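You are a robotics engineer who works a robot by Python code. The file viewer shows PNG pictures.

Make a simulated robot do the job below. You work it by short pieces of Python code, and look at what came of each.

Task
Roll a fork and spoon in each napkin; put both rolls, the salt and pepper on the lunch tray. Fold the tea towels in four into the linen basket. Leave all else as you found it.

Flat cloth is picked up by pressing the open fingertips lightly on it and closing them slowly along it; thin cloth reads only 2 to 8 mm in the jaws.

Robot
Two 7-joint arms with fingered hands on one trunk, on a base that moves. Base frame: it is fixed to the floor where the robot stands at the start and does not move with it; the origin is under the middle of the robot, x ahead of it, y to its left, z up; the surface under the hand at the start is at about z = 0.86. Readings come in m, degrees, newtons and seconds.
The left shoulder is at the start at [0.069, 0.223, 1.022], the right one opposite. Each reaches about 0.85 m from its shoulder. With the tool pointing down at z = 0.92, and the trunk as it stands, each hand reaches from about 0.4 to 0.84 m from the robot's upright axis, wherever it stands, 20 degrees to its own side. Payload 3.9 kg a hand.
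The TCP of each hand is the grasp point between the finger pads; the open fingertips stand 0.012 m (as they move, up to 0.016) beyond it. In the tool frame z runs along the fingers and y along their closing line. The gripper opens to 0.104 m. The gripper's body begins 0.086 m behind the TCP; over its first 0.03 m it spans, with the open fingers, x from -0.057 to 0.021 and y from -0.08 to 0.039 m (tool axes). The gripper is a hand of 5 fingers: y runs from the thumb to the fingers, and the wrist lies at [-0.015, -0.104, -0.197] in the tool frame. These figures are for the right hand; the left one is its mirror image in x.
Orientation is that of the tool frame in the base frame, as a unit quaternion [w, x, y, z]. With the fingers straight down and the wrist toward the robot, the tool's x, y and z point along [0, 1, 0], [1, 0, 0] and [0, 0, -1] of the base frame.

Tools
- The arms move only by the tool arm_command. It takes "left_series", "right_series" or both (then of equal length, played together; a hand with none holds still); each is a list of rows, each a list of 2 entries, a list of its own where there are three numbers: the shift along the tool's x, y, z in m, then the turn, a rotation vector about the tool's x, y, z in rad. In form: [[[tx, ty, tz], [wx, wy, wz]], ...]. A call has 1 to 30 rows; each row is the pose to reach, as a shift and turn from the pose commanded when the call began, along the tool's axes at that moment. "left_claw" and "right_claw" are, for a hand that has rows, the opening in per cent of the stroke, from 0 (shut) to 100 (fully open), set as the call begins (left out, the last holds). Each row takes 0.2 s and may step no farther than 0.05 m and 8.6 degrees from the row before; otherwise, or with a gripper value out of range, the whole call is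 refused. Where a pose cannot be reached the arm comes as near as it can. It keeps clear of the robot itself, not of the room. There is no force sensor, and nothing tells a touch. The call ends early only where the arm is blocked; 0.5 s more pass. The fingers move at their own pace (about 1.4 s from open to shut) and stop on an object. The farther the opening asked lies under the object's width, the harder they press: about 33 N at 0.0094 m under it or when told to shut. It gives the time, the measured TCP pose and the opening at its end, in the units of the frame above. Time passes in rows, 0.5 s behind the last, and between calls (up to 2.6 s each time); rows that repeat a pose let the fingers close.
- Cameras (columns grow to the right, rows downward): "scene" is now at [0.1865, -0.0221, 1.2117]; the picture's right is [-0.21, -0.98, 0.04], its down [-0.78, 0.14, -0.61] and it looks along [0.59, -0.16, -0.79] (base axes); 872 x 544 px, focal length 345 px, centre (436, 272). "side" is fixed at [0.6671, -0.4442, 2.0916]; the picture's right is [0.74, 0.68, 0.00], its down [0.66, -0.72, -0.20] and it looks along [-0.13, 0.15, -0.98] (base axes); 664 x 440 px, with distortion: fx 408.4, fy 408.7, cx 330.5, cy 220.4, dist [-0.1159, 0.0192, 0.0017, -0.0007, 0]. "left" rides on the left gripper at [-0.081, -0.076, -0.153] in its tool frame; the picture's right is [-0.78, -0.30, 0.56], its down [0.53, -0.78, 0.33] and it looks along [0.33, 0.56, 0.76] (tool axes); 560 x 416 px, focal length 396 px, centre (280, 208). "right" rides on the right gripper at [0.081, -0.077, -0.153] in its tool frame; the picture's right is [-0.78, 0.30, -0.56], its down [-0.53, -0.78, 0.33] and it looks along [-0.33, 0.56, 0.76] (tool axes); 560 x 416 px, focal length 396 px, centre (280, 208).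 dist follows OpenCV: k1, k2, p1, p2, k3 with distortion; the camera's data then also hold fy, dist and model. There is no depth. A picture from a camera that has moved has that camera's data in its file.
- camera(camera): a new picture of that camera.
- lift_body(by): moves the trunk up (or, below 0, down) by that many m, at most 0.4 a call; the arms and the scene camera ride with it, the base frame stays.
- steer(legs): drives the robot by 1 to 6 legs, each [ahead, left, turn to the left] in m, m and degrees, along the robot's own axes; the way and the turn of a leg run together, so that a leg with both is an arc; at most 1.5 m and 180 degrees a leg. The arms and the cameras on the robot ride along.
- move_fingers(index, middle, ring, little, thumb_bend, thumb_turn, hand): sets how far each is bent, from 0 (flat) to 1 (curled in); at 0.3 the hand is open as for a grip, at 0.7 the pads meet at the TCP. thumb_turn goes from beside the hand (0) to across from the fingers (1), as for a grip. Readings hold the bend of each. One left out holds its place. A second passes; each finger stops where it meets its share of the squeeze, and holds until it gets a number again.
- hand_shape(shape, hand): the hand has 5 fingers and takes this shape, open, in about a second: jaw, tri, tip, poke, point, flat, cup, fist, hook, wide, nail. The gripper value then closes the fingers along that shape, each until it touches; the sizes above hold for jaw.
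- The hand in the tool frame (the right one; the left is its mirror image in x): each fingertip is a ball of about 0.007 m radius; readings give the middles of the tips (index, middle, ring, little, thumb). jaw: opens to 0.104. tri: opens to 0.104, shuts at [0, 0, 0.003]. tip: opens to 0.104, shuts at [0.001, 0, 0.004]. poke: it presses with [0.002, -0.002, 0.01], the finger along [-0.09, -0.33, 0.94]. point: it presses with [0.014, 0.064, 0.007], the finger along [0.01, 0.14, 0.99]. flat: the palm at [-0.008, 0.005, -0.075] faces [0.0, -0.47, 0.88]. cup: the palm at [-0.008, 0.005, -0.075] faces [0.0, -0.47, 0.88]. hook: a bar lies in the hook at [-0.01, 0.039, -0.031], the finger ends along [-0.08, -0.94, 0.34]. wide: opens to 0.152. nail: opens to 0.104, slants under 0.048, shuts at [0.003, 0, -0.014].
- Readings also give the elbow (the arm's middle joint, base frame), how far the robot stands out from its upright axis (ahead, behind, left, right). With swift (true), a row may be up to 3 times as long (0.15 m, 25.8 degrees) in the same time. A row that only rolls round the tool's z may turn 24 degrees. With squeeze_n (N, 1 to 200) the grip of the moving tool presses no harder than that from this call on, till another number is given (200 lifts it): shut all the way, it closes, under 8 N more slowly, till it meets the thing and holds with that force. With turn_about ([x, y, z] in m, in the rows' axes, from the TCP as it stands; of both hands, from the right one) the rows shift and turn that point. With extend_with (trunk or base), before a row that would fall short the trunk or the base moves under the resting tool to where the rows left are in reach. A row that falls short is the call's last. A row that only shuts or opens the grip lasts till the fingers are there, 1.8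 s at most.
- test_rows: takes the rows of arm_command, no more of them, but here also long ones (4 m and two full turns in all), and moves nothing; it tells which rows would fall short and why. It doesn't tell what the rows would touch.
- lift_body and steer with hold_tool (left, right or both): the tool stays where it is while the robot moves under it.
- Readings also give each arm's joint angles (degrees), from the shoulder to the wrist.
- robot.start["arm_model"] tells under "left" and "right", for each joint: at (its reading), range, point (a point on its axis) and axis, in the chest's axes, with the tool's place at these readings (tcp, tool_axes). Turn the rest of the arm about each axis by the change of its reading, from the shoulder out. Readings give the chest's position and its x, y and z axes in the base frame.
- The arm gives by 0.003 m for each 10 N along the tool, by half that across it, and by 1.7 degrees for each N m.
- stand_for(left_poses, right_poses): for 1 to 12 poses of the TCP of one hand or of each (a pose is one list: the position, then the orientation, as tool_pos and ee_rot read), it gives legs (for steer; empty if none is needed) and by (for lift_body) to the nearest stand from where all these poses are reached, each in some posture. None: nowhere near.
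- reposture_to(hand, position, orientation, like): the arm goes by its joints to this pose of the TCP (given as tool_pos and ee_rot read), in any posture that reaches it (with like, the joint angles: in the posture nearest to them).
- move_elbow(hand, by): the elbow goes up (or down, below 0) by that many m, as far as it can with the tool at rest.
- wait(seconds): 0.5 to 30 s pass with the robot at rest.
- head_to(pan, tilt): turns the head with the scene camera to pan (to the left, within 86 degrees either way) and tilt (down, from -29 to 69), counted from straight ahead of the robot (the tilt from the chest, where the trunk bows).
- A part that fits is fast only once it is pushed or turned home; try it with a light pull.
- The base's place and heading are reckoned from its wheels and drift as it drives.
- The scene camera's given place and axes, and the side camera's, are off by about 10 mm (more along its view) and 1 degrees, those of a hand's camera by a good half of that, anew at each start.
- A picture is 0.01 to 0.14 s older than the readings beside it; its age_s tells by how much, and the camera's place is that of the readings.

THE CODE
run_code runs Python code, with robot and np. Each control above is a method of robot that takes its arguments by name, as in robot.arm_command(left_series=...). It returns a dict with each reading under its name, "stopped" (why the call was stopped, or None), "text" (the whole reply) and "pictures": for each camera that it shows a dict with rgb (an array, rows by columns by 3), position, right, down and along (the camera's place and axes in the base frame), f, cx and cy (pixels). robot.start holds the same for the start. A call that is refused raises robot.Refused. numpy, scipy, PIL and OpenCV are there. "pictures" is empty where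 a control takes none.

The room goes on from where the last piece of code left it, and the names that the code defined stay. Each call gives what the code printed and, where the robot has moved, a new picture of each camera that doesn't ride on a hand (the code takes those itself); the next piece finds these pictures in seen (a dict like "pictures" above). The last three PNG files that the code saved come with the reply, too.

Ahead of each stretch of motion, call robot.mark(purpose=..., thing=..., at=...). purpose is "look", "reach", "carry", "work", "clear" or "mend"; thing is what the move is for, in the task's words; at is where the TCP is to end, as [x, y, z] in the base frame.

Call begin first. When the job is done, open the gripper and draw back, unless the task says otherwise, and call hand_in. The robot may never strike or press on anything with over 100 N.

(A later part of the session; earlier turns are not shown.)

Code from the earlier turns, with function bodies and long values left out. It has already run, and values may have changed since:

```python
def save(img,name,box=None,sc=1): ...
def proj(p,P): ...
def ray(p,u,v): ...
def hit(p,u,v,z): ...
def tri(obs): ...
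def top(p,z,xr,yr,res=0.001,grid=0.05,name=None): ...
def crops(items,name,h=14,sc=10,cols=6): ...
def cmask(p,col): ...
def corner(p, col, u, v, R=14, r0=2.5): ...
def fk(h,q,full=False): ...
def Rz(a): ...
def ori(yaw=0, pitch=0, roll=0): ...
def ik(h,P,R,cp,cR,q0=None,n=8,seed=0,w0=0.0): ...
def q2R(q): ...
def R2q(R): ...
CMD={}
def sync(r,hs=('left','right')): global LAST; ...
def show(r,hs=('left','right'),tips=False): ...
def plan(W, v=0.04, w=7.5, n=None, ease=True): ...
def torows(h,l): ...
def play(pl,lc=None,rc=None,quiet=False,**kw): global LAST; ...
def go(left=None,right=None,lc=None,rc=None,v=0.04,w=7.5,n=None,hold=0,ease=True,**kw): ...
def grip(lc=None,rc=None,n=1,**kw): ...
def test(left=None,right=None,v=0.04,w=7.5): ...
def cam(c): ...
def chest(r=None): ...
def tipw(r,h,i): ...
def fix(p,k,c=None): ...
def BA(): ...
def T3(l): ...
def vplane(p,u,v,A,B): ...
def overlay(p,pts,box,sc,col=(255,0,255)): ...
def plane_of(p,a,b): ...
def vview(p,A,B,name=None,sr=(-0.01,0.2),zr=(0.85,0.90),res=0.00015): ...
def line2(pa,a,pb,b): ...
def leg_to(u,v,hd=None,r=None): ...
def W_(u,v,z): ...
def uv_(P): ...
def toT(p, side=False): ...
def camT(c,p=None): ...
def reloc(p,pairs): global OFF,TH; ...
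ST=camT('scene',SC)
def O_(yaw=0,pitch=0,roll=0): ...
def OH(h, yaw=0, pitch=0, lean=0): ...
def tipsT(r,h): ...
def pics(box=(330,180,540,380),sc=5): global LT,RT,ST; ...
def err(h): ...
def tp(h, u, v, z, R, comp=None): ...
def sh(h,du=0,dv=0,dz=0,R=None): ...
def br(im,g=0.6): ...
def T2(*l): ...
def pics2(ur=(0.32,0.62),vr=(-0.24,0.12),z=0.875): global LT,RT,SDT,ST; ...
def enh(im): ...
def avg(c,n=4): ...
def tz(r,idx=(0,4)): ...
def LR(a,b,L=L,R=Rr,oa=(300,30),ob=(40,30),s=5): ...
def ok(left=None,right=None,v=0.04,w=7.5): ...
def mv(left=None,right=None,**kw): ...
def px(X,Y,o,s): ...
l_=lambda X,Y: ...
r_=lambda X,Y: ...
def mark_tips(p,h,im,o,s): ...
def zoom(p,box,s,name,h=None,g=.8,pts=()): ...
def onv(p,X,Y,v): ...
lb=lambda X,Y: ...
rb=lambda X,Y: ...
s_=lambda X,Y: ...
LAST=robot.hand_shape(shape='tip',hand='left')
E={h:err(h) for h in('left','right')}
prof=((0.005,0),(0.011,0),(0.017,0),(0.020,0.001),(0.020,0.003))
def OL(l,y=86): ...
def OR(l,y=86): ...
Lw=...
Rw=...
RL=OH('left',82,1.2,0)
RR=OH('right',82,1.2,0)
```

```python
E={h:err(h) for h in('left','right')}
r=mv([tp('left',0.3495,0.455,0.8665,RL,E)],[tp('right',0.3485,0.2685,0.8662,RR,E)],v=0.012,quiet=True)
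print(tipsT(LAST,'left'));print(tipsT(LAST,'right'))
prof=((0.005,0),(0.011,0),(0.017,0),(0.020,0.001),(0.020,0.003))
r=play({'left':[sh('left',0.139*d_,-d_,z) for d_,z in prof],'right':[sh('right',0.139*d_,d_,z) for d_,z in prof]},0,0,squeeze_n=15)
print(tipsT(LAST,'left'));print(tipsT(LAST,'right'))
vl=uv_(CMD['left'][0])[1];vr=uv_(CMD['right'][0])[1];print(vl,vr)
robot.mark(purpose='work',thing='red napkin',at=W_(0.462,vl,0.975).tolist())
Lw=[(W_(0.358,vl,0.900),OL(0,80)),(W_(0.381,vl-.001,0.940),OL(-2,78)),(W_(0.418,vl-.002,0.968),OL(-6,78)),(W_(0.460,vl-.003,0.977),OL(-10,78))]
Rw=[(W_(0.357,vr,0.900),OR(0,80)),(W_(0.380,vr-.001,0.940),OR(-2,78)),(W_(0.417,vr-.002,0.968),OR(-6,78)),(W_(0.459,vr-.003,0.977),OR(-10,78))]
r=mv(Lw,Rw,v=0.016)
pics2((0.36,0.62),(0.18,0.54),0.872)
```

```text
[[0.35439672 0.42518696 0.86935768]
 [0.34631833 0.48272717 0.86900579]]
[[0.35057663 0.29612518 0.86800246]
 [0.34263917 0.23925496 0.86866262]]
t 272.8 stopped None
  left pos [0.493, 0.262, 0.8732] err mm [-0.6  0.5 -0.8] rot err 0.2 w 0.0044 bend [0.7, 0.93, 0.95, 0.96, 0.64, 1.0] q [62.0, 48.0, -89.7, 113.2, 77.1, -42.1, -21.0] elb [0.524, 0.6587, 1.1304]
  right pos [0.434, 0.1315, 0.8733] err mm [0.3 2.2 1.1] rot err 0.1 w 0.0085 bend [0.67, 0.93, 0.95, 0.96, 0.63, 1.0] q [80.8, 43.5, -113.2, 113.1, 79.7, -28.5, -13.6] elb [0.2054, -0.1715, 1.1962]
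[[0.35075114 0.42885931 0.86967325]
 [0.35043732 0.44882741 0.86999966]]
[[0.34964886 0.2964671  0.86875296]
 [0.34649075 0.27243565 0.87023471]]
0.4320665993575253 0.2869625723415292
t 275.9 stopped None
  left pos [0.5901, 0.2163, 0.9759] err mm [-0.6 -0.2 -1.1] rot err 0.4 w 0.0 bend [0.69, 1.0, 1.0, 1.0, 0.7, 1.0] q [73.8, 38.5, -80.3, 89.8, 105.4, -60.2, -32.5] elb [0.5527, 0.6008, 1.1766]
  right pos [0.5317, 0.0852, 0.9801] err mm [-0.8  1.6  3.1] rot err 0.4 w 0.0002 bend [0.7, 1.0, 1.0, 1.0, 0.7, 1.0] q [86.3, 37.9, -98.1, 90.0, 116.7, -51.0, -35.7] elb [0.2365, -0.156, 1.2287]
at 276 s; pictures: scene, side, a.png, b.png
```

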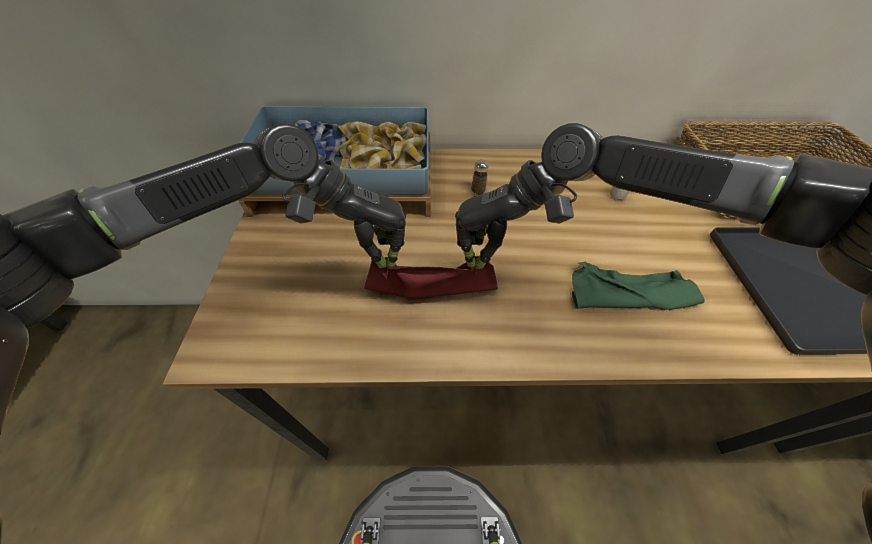

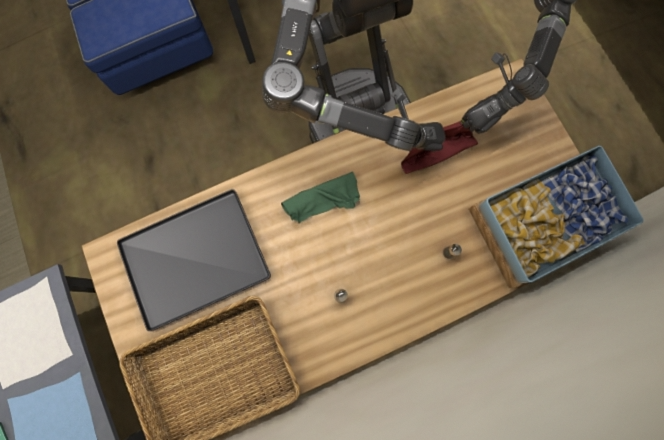

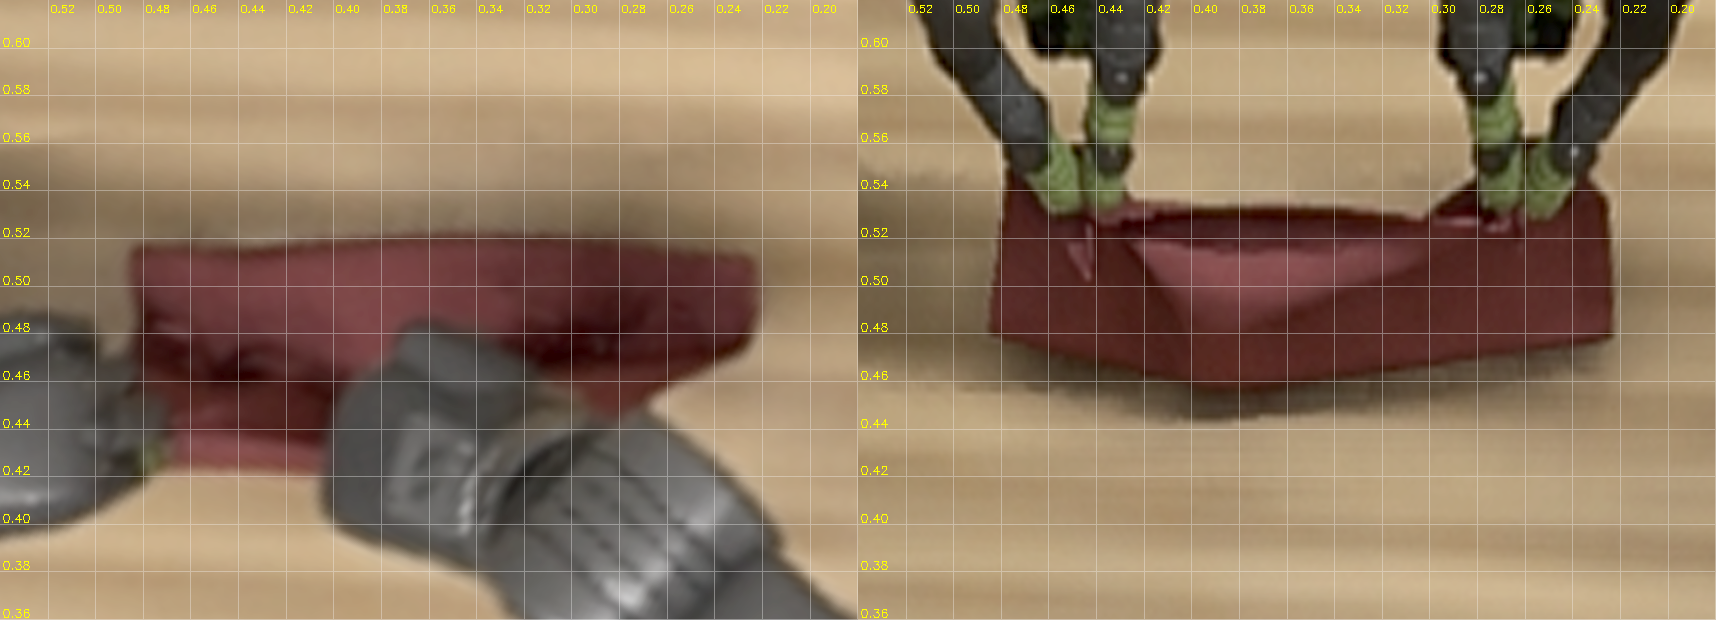

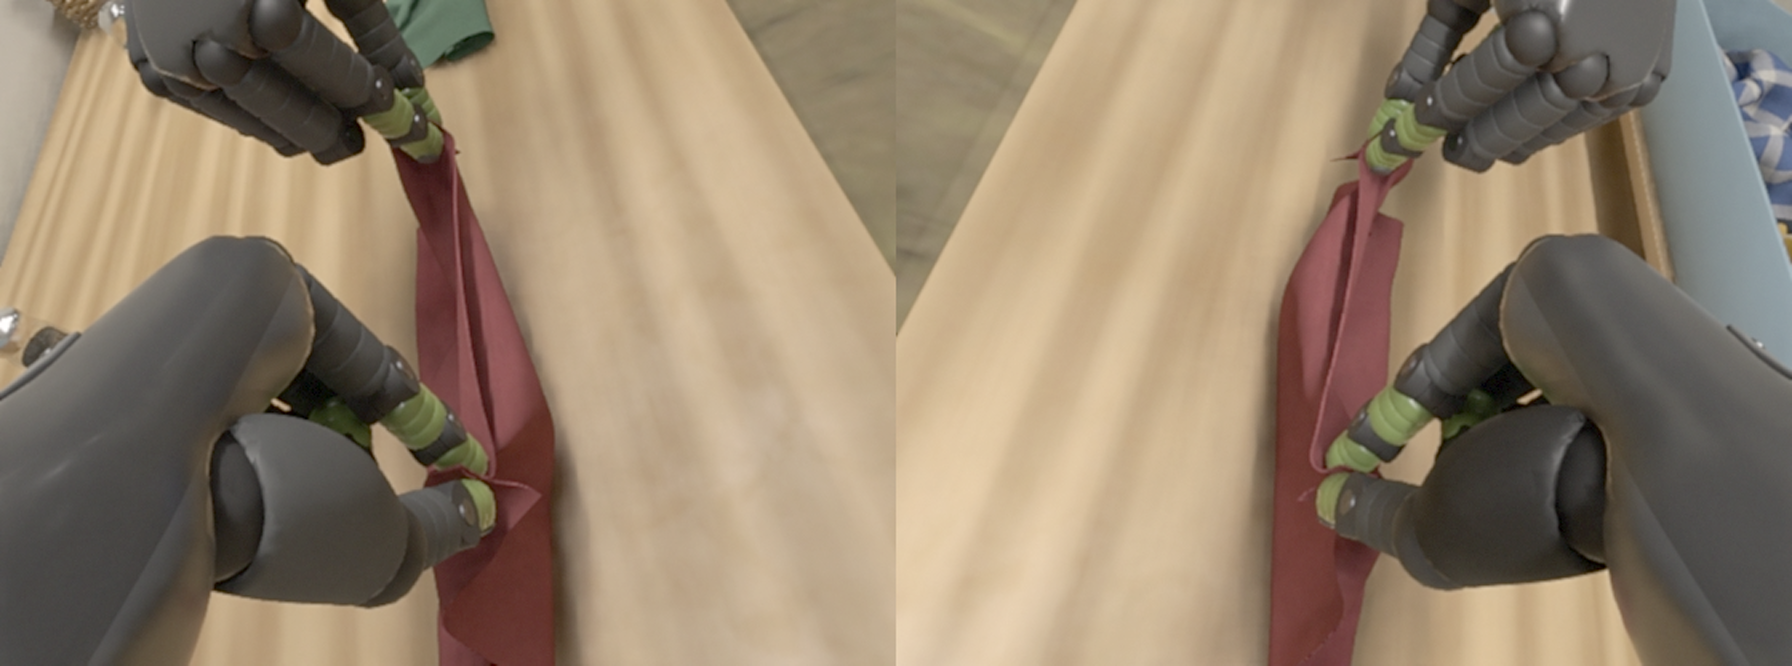

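```python
vl-=0.003;vr-=0.003
robot.mark(purpose='work',thing='red napkin',at=W_(0.558,vl,0.876).tolist())
Lw=[(W_(0.508,vl,0.968),OL(-11,78)),(W_(0.543,vl,0.937),OL(-12,78)),(W_(0.558,vl,0.902),OL(-12,78)),(W_(0.558,vl,0.876),OL(-12,78))]
Rw=[(W_(0.508,vr,0.966),OR(-11,78)),(W_(0.544,vr,0.935),OR(-12,78)),(W_(0.560,vr,0.900),OR(-12,78)),(W_(0.562,vr,0.874),OR(-12,78))]
r=mv(Lw,Rw,v=0.016)
robot.mark(purpose='clear',thing='red napkin roll',at=W_(0.57,vl+0.01,0.92).tolist())
r=grip(35,35,n=1,quiet=True)
r=mv([sh('left',0.008,0.002,0.010),sh('left',0.008,0.008,0.04,OL(-3,78))],[sh('right',0.008,-0.002,0.010),sh('right',0.008,-0.008,0.04,OR(-3,78))],v=0.018)
pics2((0.40,0.66),(0.18,0.54),0.872)
```

```text
t 279.9 stopped None
  left pos [0.6807, 0.1796, 0.877] err mm [-0.   1.8  1. ] rot err 0.2 w 0.0 bend [0.69, 1.0, 1.0, 1.0, 0.7, 1.0] q [67.6, 17.4, -76.5, 43.2, 110.5, -66.8, -61.3] elb [0.5454, 0.4866, 1.1318]
  right pos [0.629, 0.045, 0.8748] err mm [1.9 2.1 0.8] rot err 0.3 w 0.0002 bend [0.7, 1.0, 1.0, 1.0, 0.7, 1.0] q [72.4, 15.2, -90.0, 39.0, 124.0, -63.6, -65.3] elb [0.3199, -0.0615, 1.1499]
t 283.2 stopped None
  left pos [0.6912, 0.183, 0.9167] err mm [-0.   1.   0.7] rot err 0.2 w 0.0372 bend [0.55, 0.93, 0.95, 0.96, 0.56, 1.0] q [71.2, 25.0, -79.3, 59.0, 106.4, -59.8, -54.6] elb [0.5549, 0.5212, 1.155]
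  right pos [0.633, 0.0342, 0.9159] err mm [1.7 1.8 1.9] rot err 0.3 w 0.0382 bend [0.55, 0.93, 0.95, 0.96, 0.55, 1.0] q [78.4, 23.5, -95.0, 56.6, 121.0, -53.8, -58.9] elb [0.2974, -0.1014, 1.186]
at 283 s; pictures: scene, side, a.png, b.png
```

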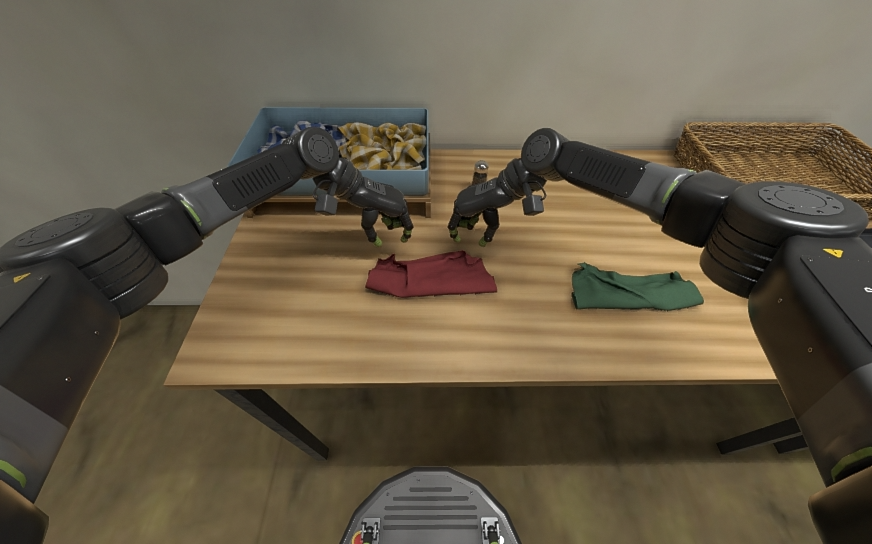

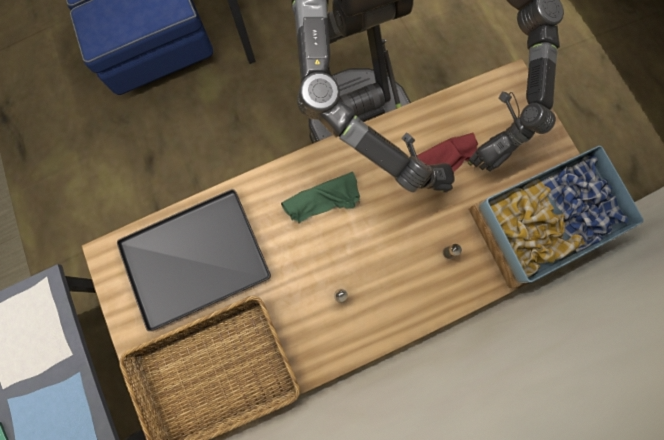

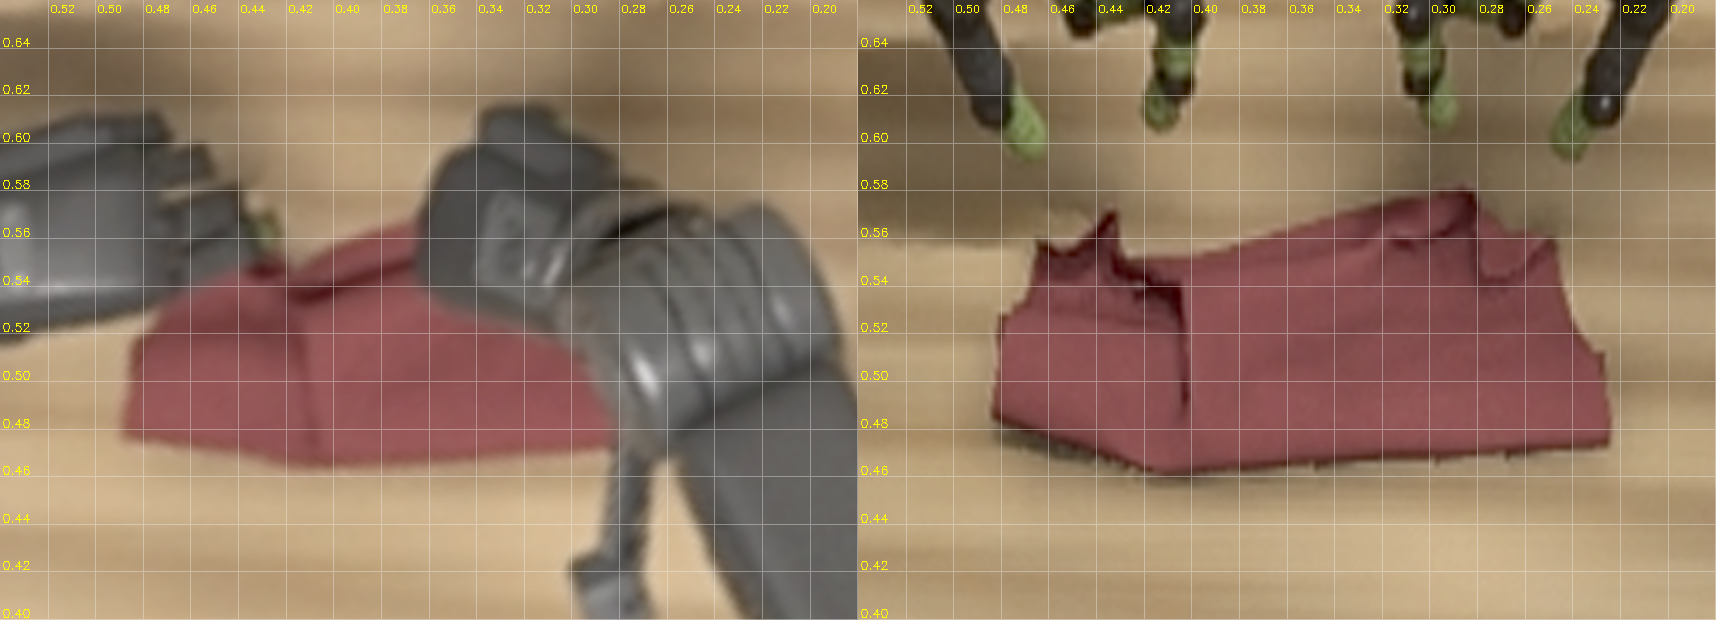

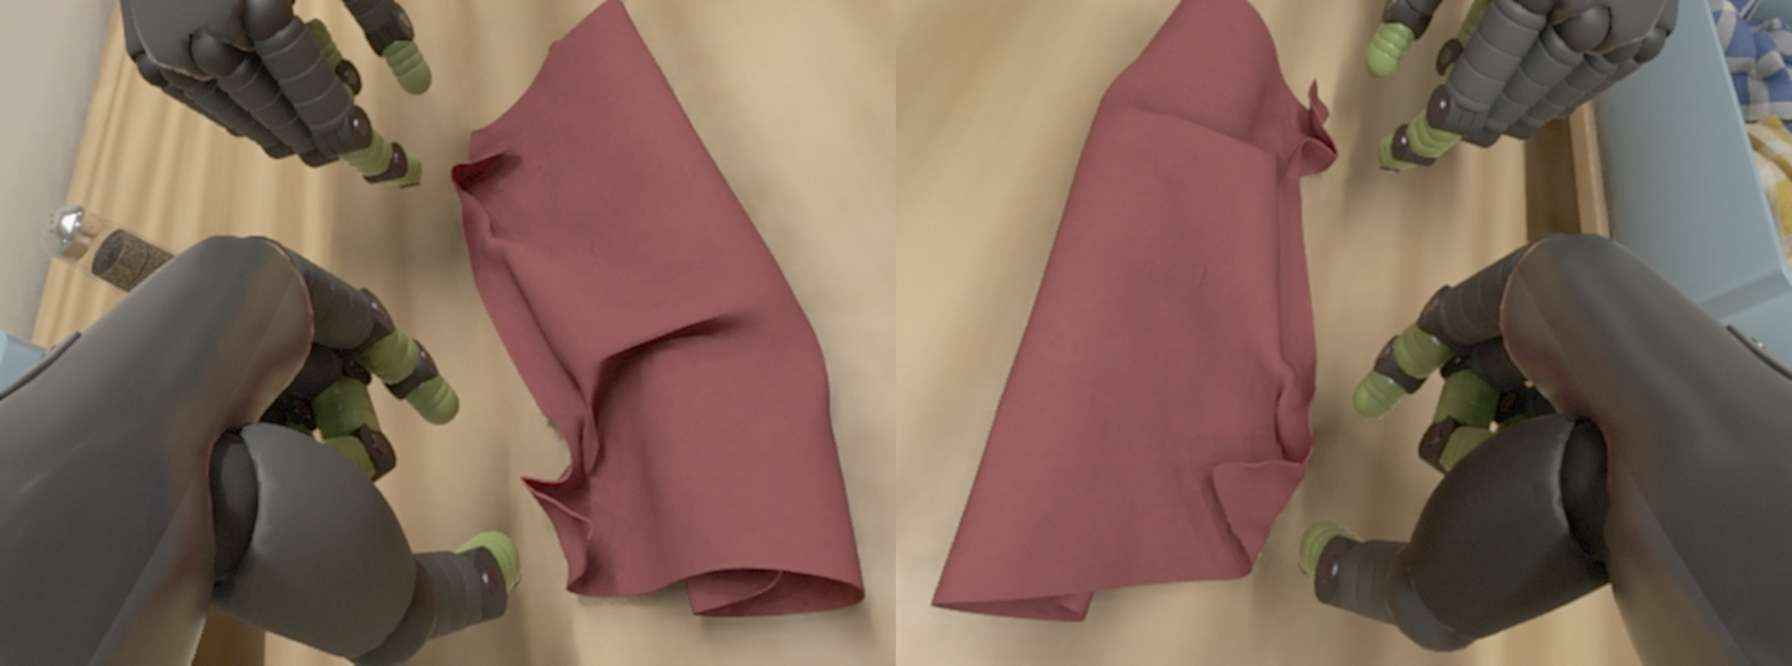

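```python
robot.mark(purpose='work',thing='red napkin roll',at=W_(0.60,0.29,0.875).tolist())
RL=OH('left',86,1.2,10);RR=OH('right',86,1.2,10)
E={h:err(h) for h in('left','right')}
Lw=[tp('left',0.538,0.428,0.906,OH('left',82,1.2,4),E),tp('left',0.524,0.424,0.890,RL,E),tp('left',0.532,0.424,0.877,RL,E),tp('left',0.548,0.424,0.8725,RL,E),tp('left',0.580,0.425,0.8715,RL,E),tp('left',0.590,0.43,0.895,RL,E)]
Rw=[tp('right',0.540,0.288,0.903,OH('right',82,1.2,4),E),tp('right',0.526,0.294,0.884,RR,E),tp('right',0.538,0.294,0.8745,RR,E),tp('right',0.558,0.294,0.8725,RR,E),tp('right',0.598,0.293,0.8715,RR,E),tp('right',0.605,0.29,0.895,RR,E)]
r=mv(Lw,Rw,v=0.012,w=6)
pics2((0.40,0.66),(0.18,0.54),0.872)
```

```text
t 286.6 stopped None
  left pos [0.7098, 0.1662, 0.8973] err mm [-0.3  1.  -0.4] rot err 0.3 w 0.0373 bend [0.55, 0.93, 0.95, 0.96, 0.56, 1.0] q [69.4, 23.9, -79.6, 59.4, 102.0, -53.0, -65.8] elb [0.5517, 0.52, 1.1439]
  right pos [0.6673, 0.0308, 0.8981] err mm [0.9 0.8 1.8] rot err 0.3 w 0.0382 bend [0.55, 0.93, 0.95, 0.96, 0.55, 1.0] q [75.9, 20.3, -92.6, 52.7, 116.6, -48.5, -72.0] elb [0.307, -0.0903, 1.1697]
at 287 s; pictures: scene, side, a.png, b.png
```

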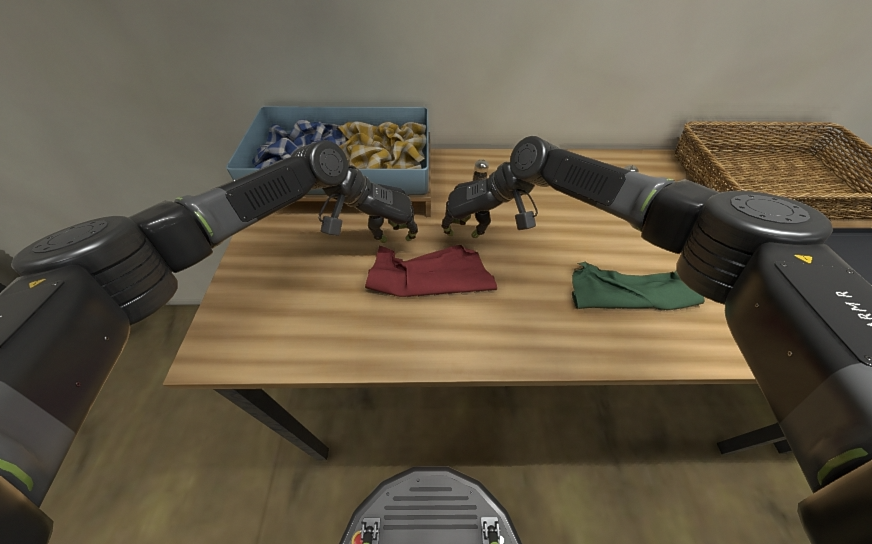

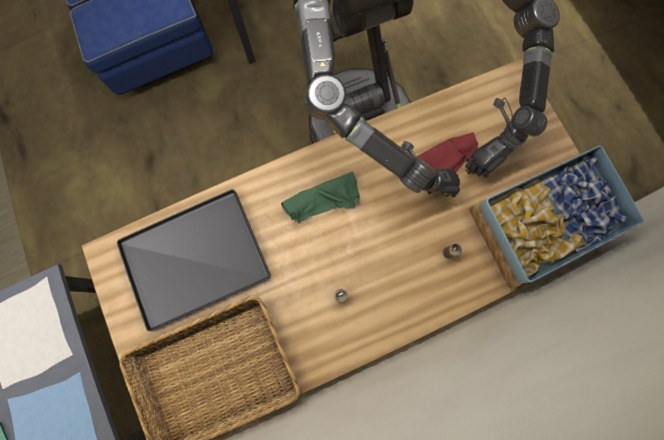

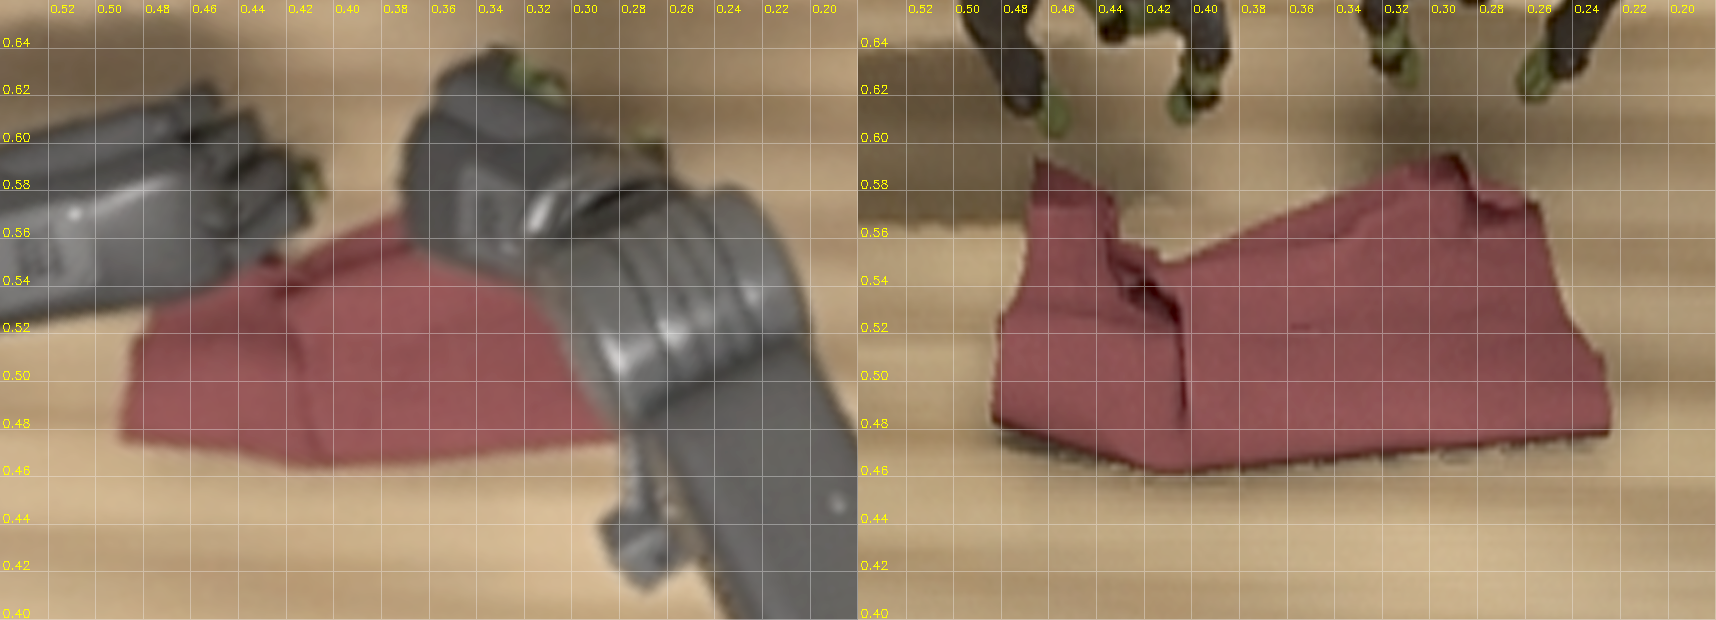

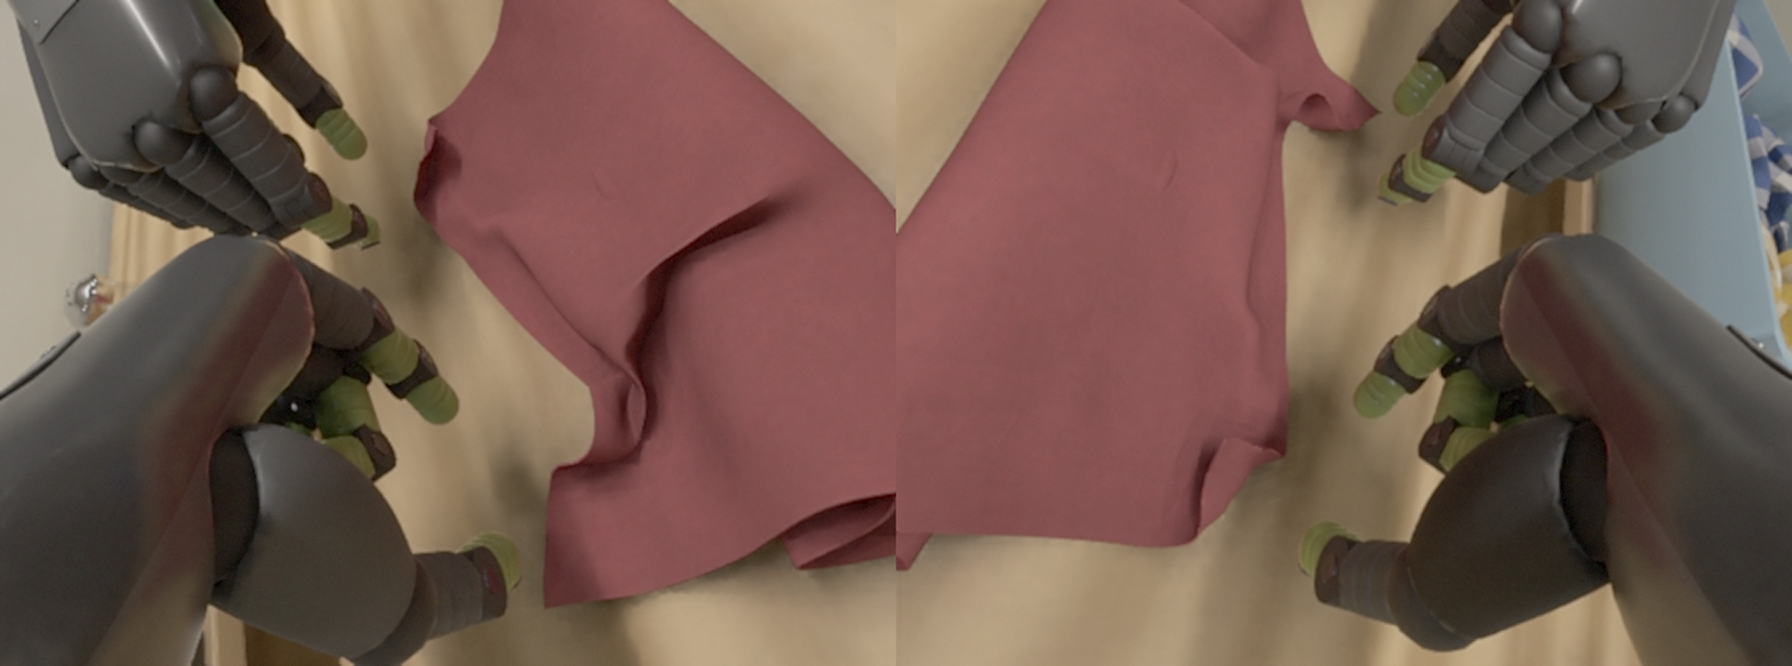

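```python
robot.mark(purpose='reach',thing='red napkin roll',at=W_(0.494,0.358,0.875).tolist())
RR=OH('right',0,1.2,0)
Lw=[(W_(0.58,0.50,0.94),OH('left',74,0,18)),(W_(0.57,0.58,0.97),OH('left',55,0,32))]
Rw=[(W_(0.555,0.315,0.93),OH('right',48,1.2,5)),(W_(0.494,0.358,0.918),RR)]
r=mv(Lw,Rw,v=0.03,quiet=True)
LAST=robot.hand_shape(shape='jaw',hand='right')
r=mv(None,[(W_(0.494,0.358,0.900),RR)],rc=62,v=0.008)
print(np.array([uv_(tipw(LAST,'right',i)) for i in range(5)]).round(4))
pics2((0.40,0.66),(0.18,0.54),0.872)
```

```text
t 292.7 stopped None
  right pos [0.5945, 0.1399, 0.8995] err mm [ 0.6  2.1 -0.5] rot err 0.2 w 0.0642 bend [0.45, 0.45, 0.45, 0.45, 0.46, 0.99] q [85.1, 14.5, -111.8, 96.3, 40.7, -69.0, 99.8] elb [0.3324, -0.0659, 1.212]
[[0.5327 0.3657 0.8963]
 [0.5343 0.3492 0.8968]
 [0.5337 0.333  0.8993]
 [0.5354 0.3172 0.9143]
 [0.4551 0.3598 0.8951]]
at 293 s; pictures: scene, side, a.png, b.png
```

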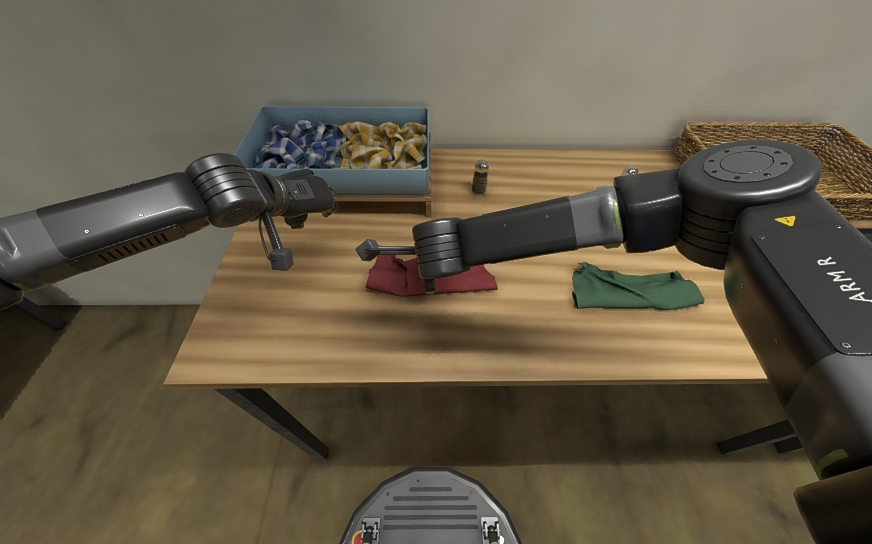

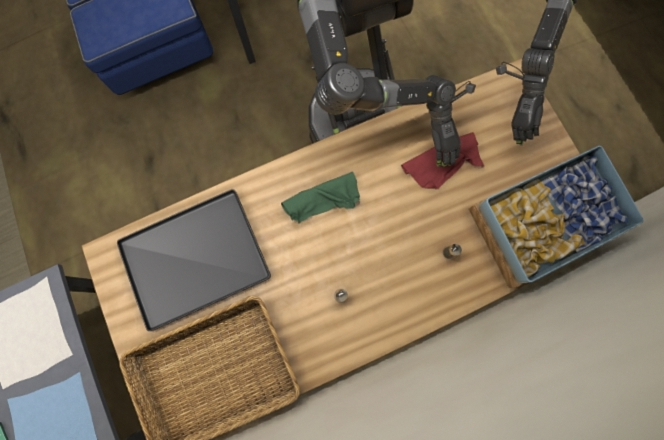

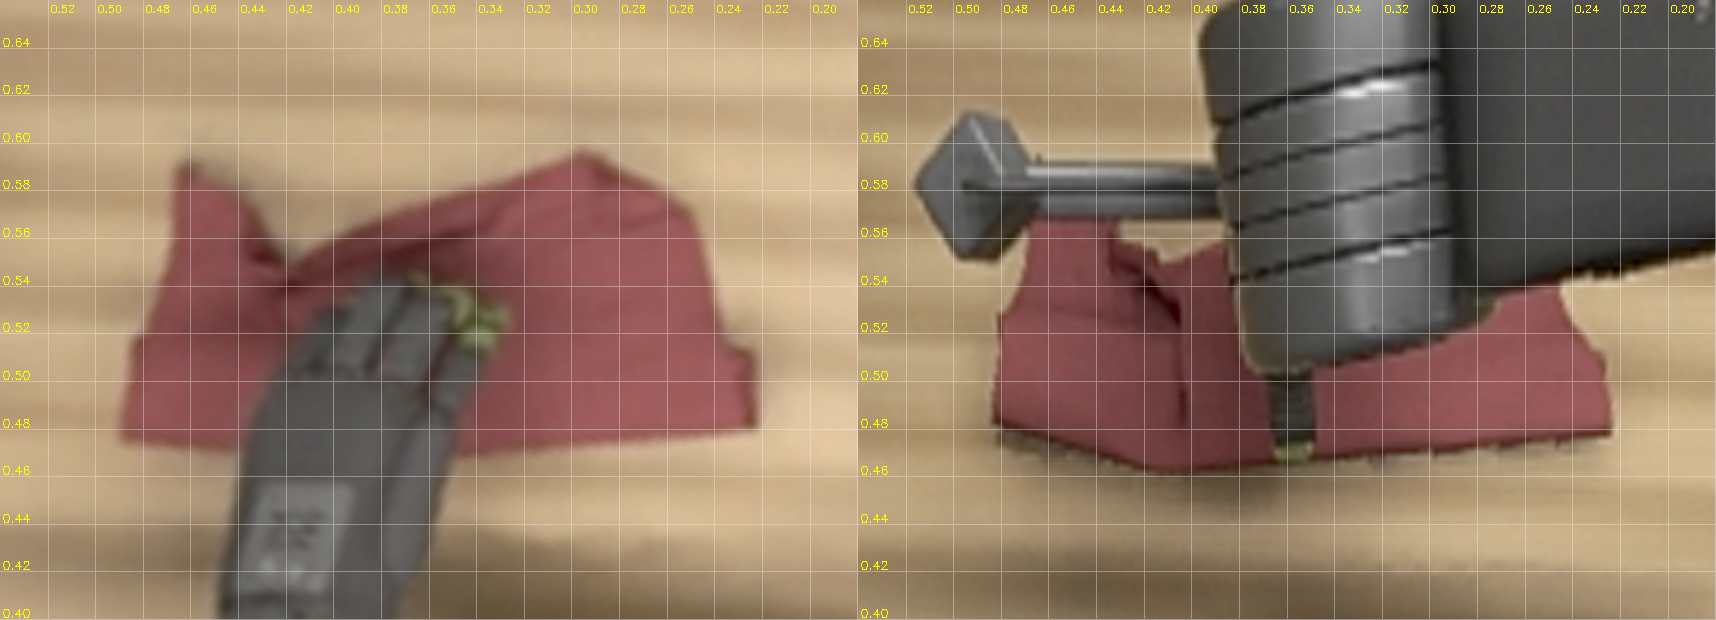

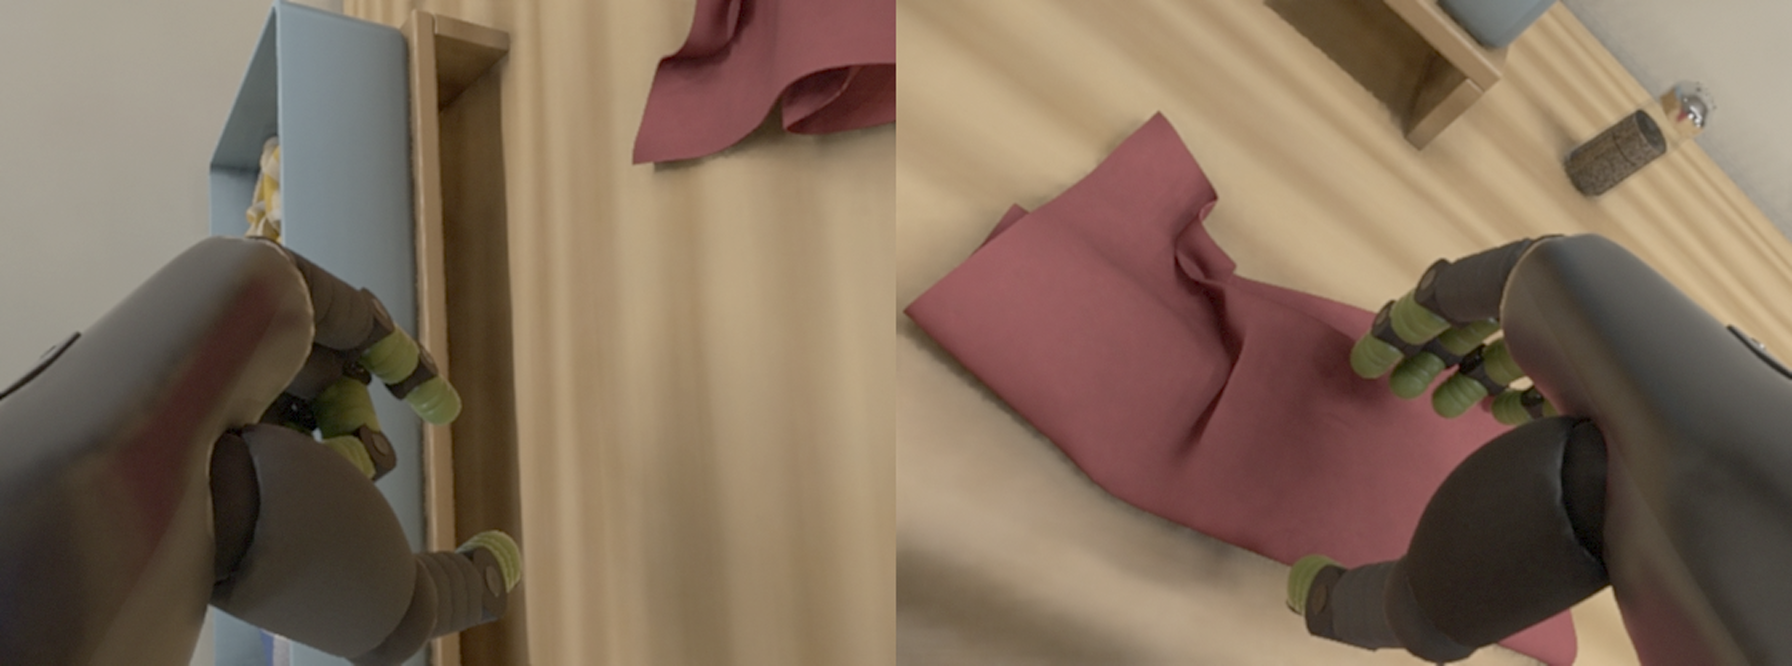

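```python
r=mv(None,[sh('right',0,-0.001,-0.0245)],v=0.012,quiet=True)
print(np.array([uv_(tipw(LAST,'right',i)) for i in range(5)]).round(4))
r=grip(None,0,n=1,squeeze_n=18)
print(np.array([uv_(tipw(LAST,'right',i)) for i in range(5)]).round(4))
robot.mark(purpose='carry',thing='red napkin roll',at=W_(0.53,-0.50,0.88).tolist())
r=mv(None,[sh('right',0,0,0.075)],v=0.014)
pics2((0.40,0.66),(0.18,0.54),0.93)
LT=camT('left');save(br(ST['rgb'],.8),'c.png',box=(320,170,560,340),sc=6)
```

```text
[[0.5325 0.3643 0.8731]
 [0.534  0.3478 0.8736]
 [0.5335 0.3316 0.8761]
 [0.5352 0.3158 0.8911]
 [0.4537 0.3593 0.8725]]
t 295.4 stopped None
  right pos [0.5937, 0.1388, 0.8763] err mm [0.2 1.9 0.8] rot err 0.2 w 0.0394 bend [0.56, 0.56, 0.56, 0.59, 0.53, 1.0] q [82.6, 13.7, -113.4, 93.7, 38.2, -67.0, 101.0] elb [0.3302, -0.0614, 1.1998]
[[0.519  0.3651 0.8728]
 [0.5186 0.3473 0.873 ]
 [0.5198 0.3317 0.8765]
 [0.5174 0.3167 0.8891]
 [0.4635 0.3588 0.8724]]
t 297.5 stopped None
  right pos [0.5945, 0.1379, 0.9512] err mm [1.  1.  0.7] rot err 0.2 w 0.0004 bend [0.71, 0.71, 0.71, 0.71, 0.72, 1.0] q [90.0, 16.2, -108.8, 99.8, 46.0, -71.8, 97.2] elb [0.3269, -0.0743, 1.2422]
at 298 s; pictures: scene, side, a.png, b.png, c.png
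```

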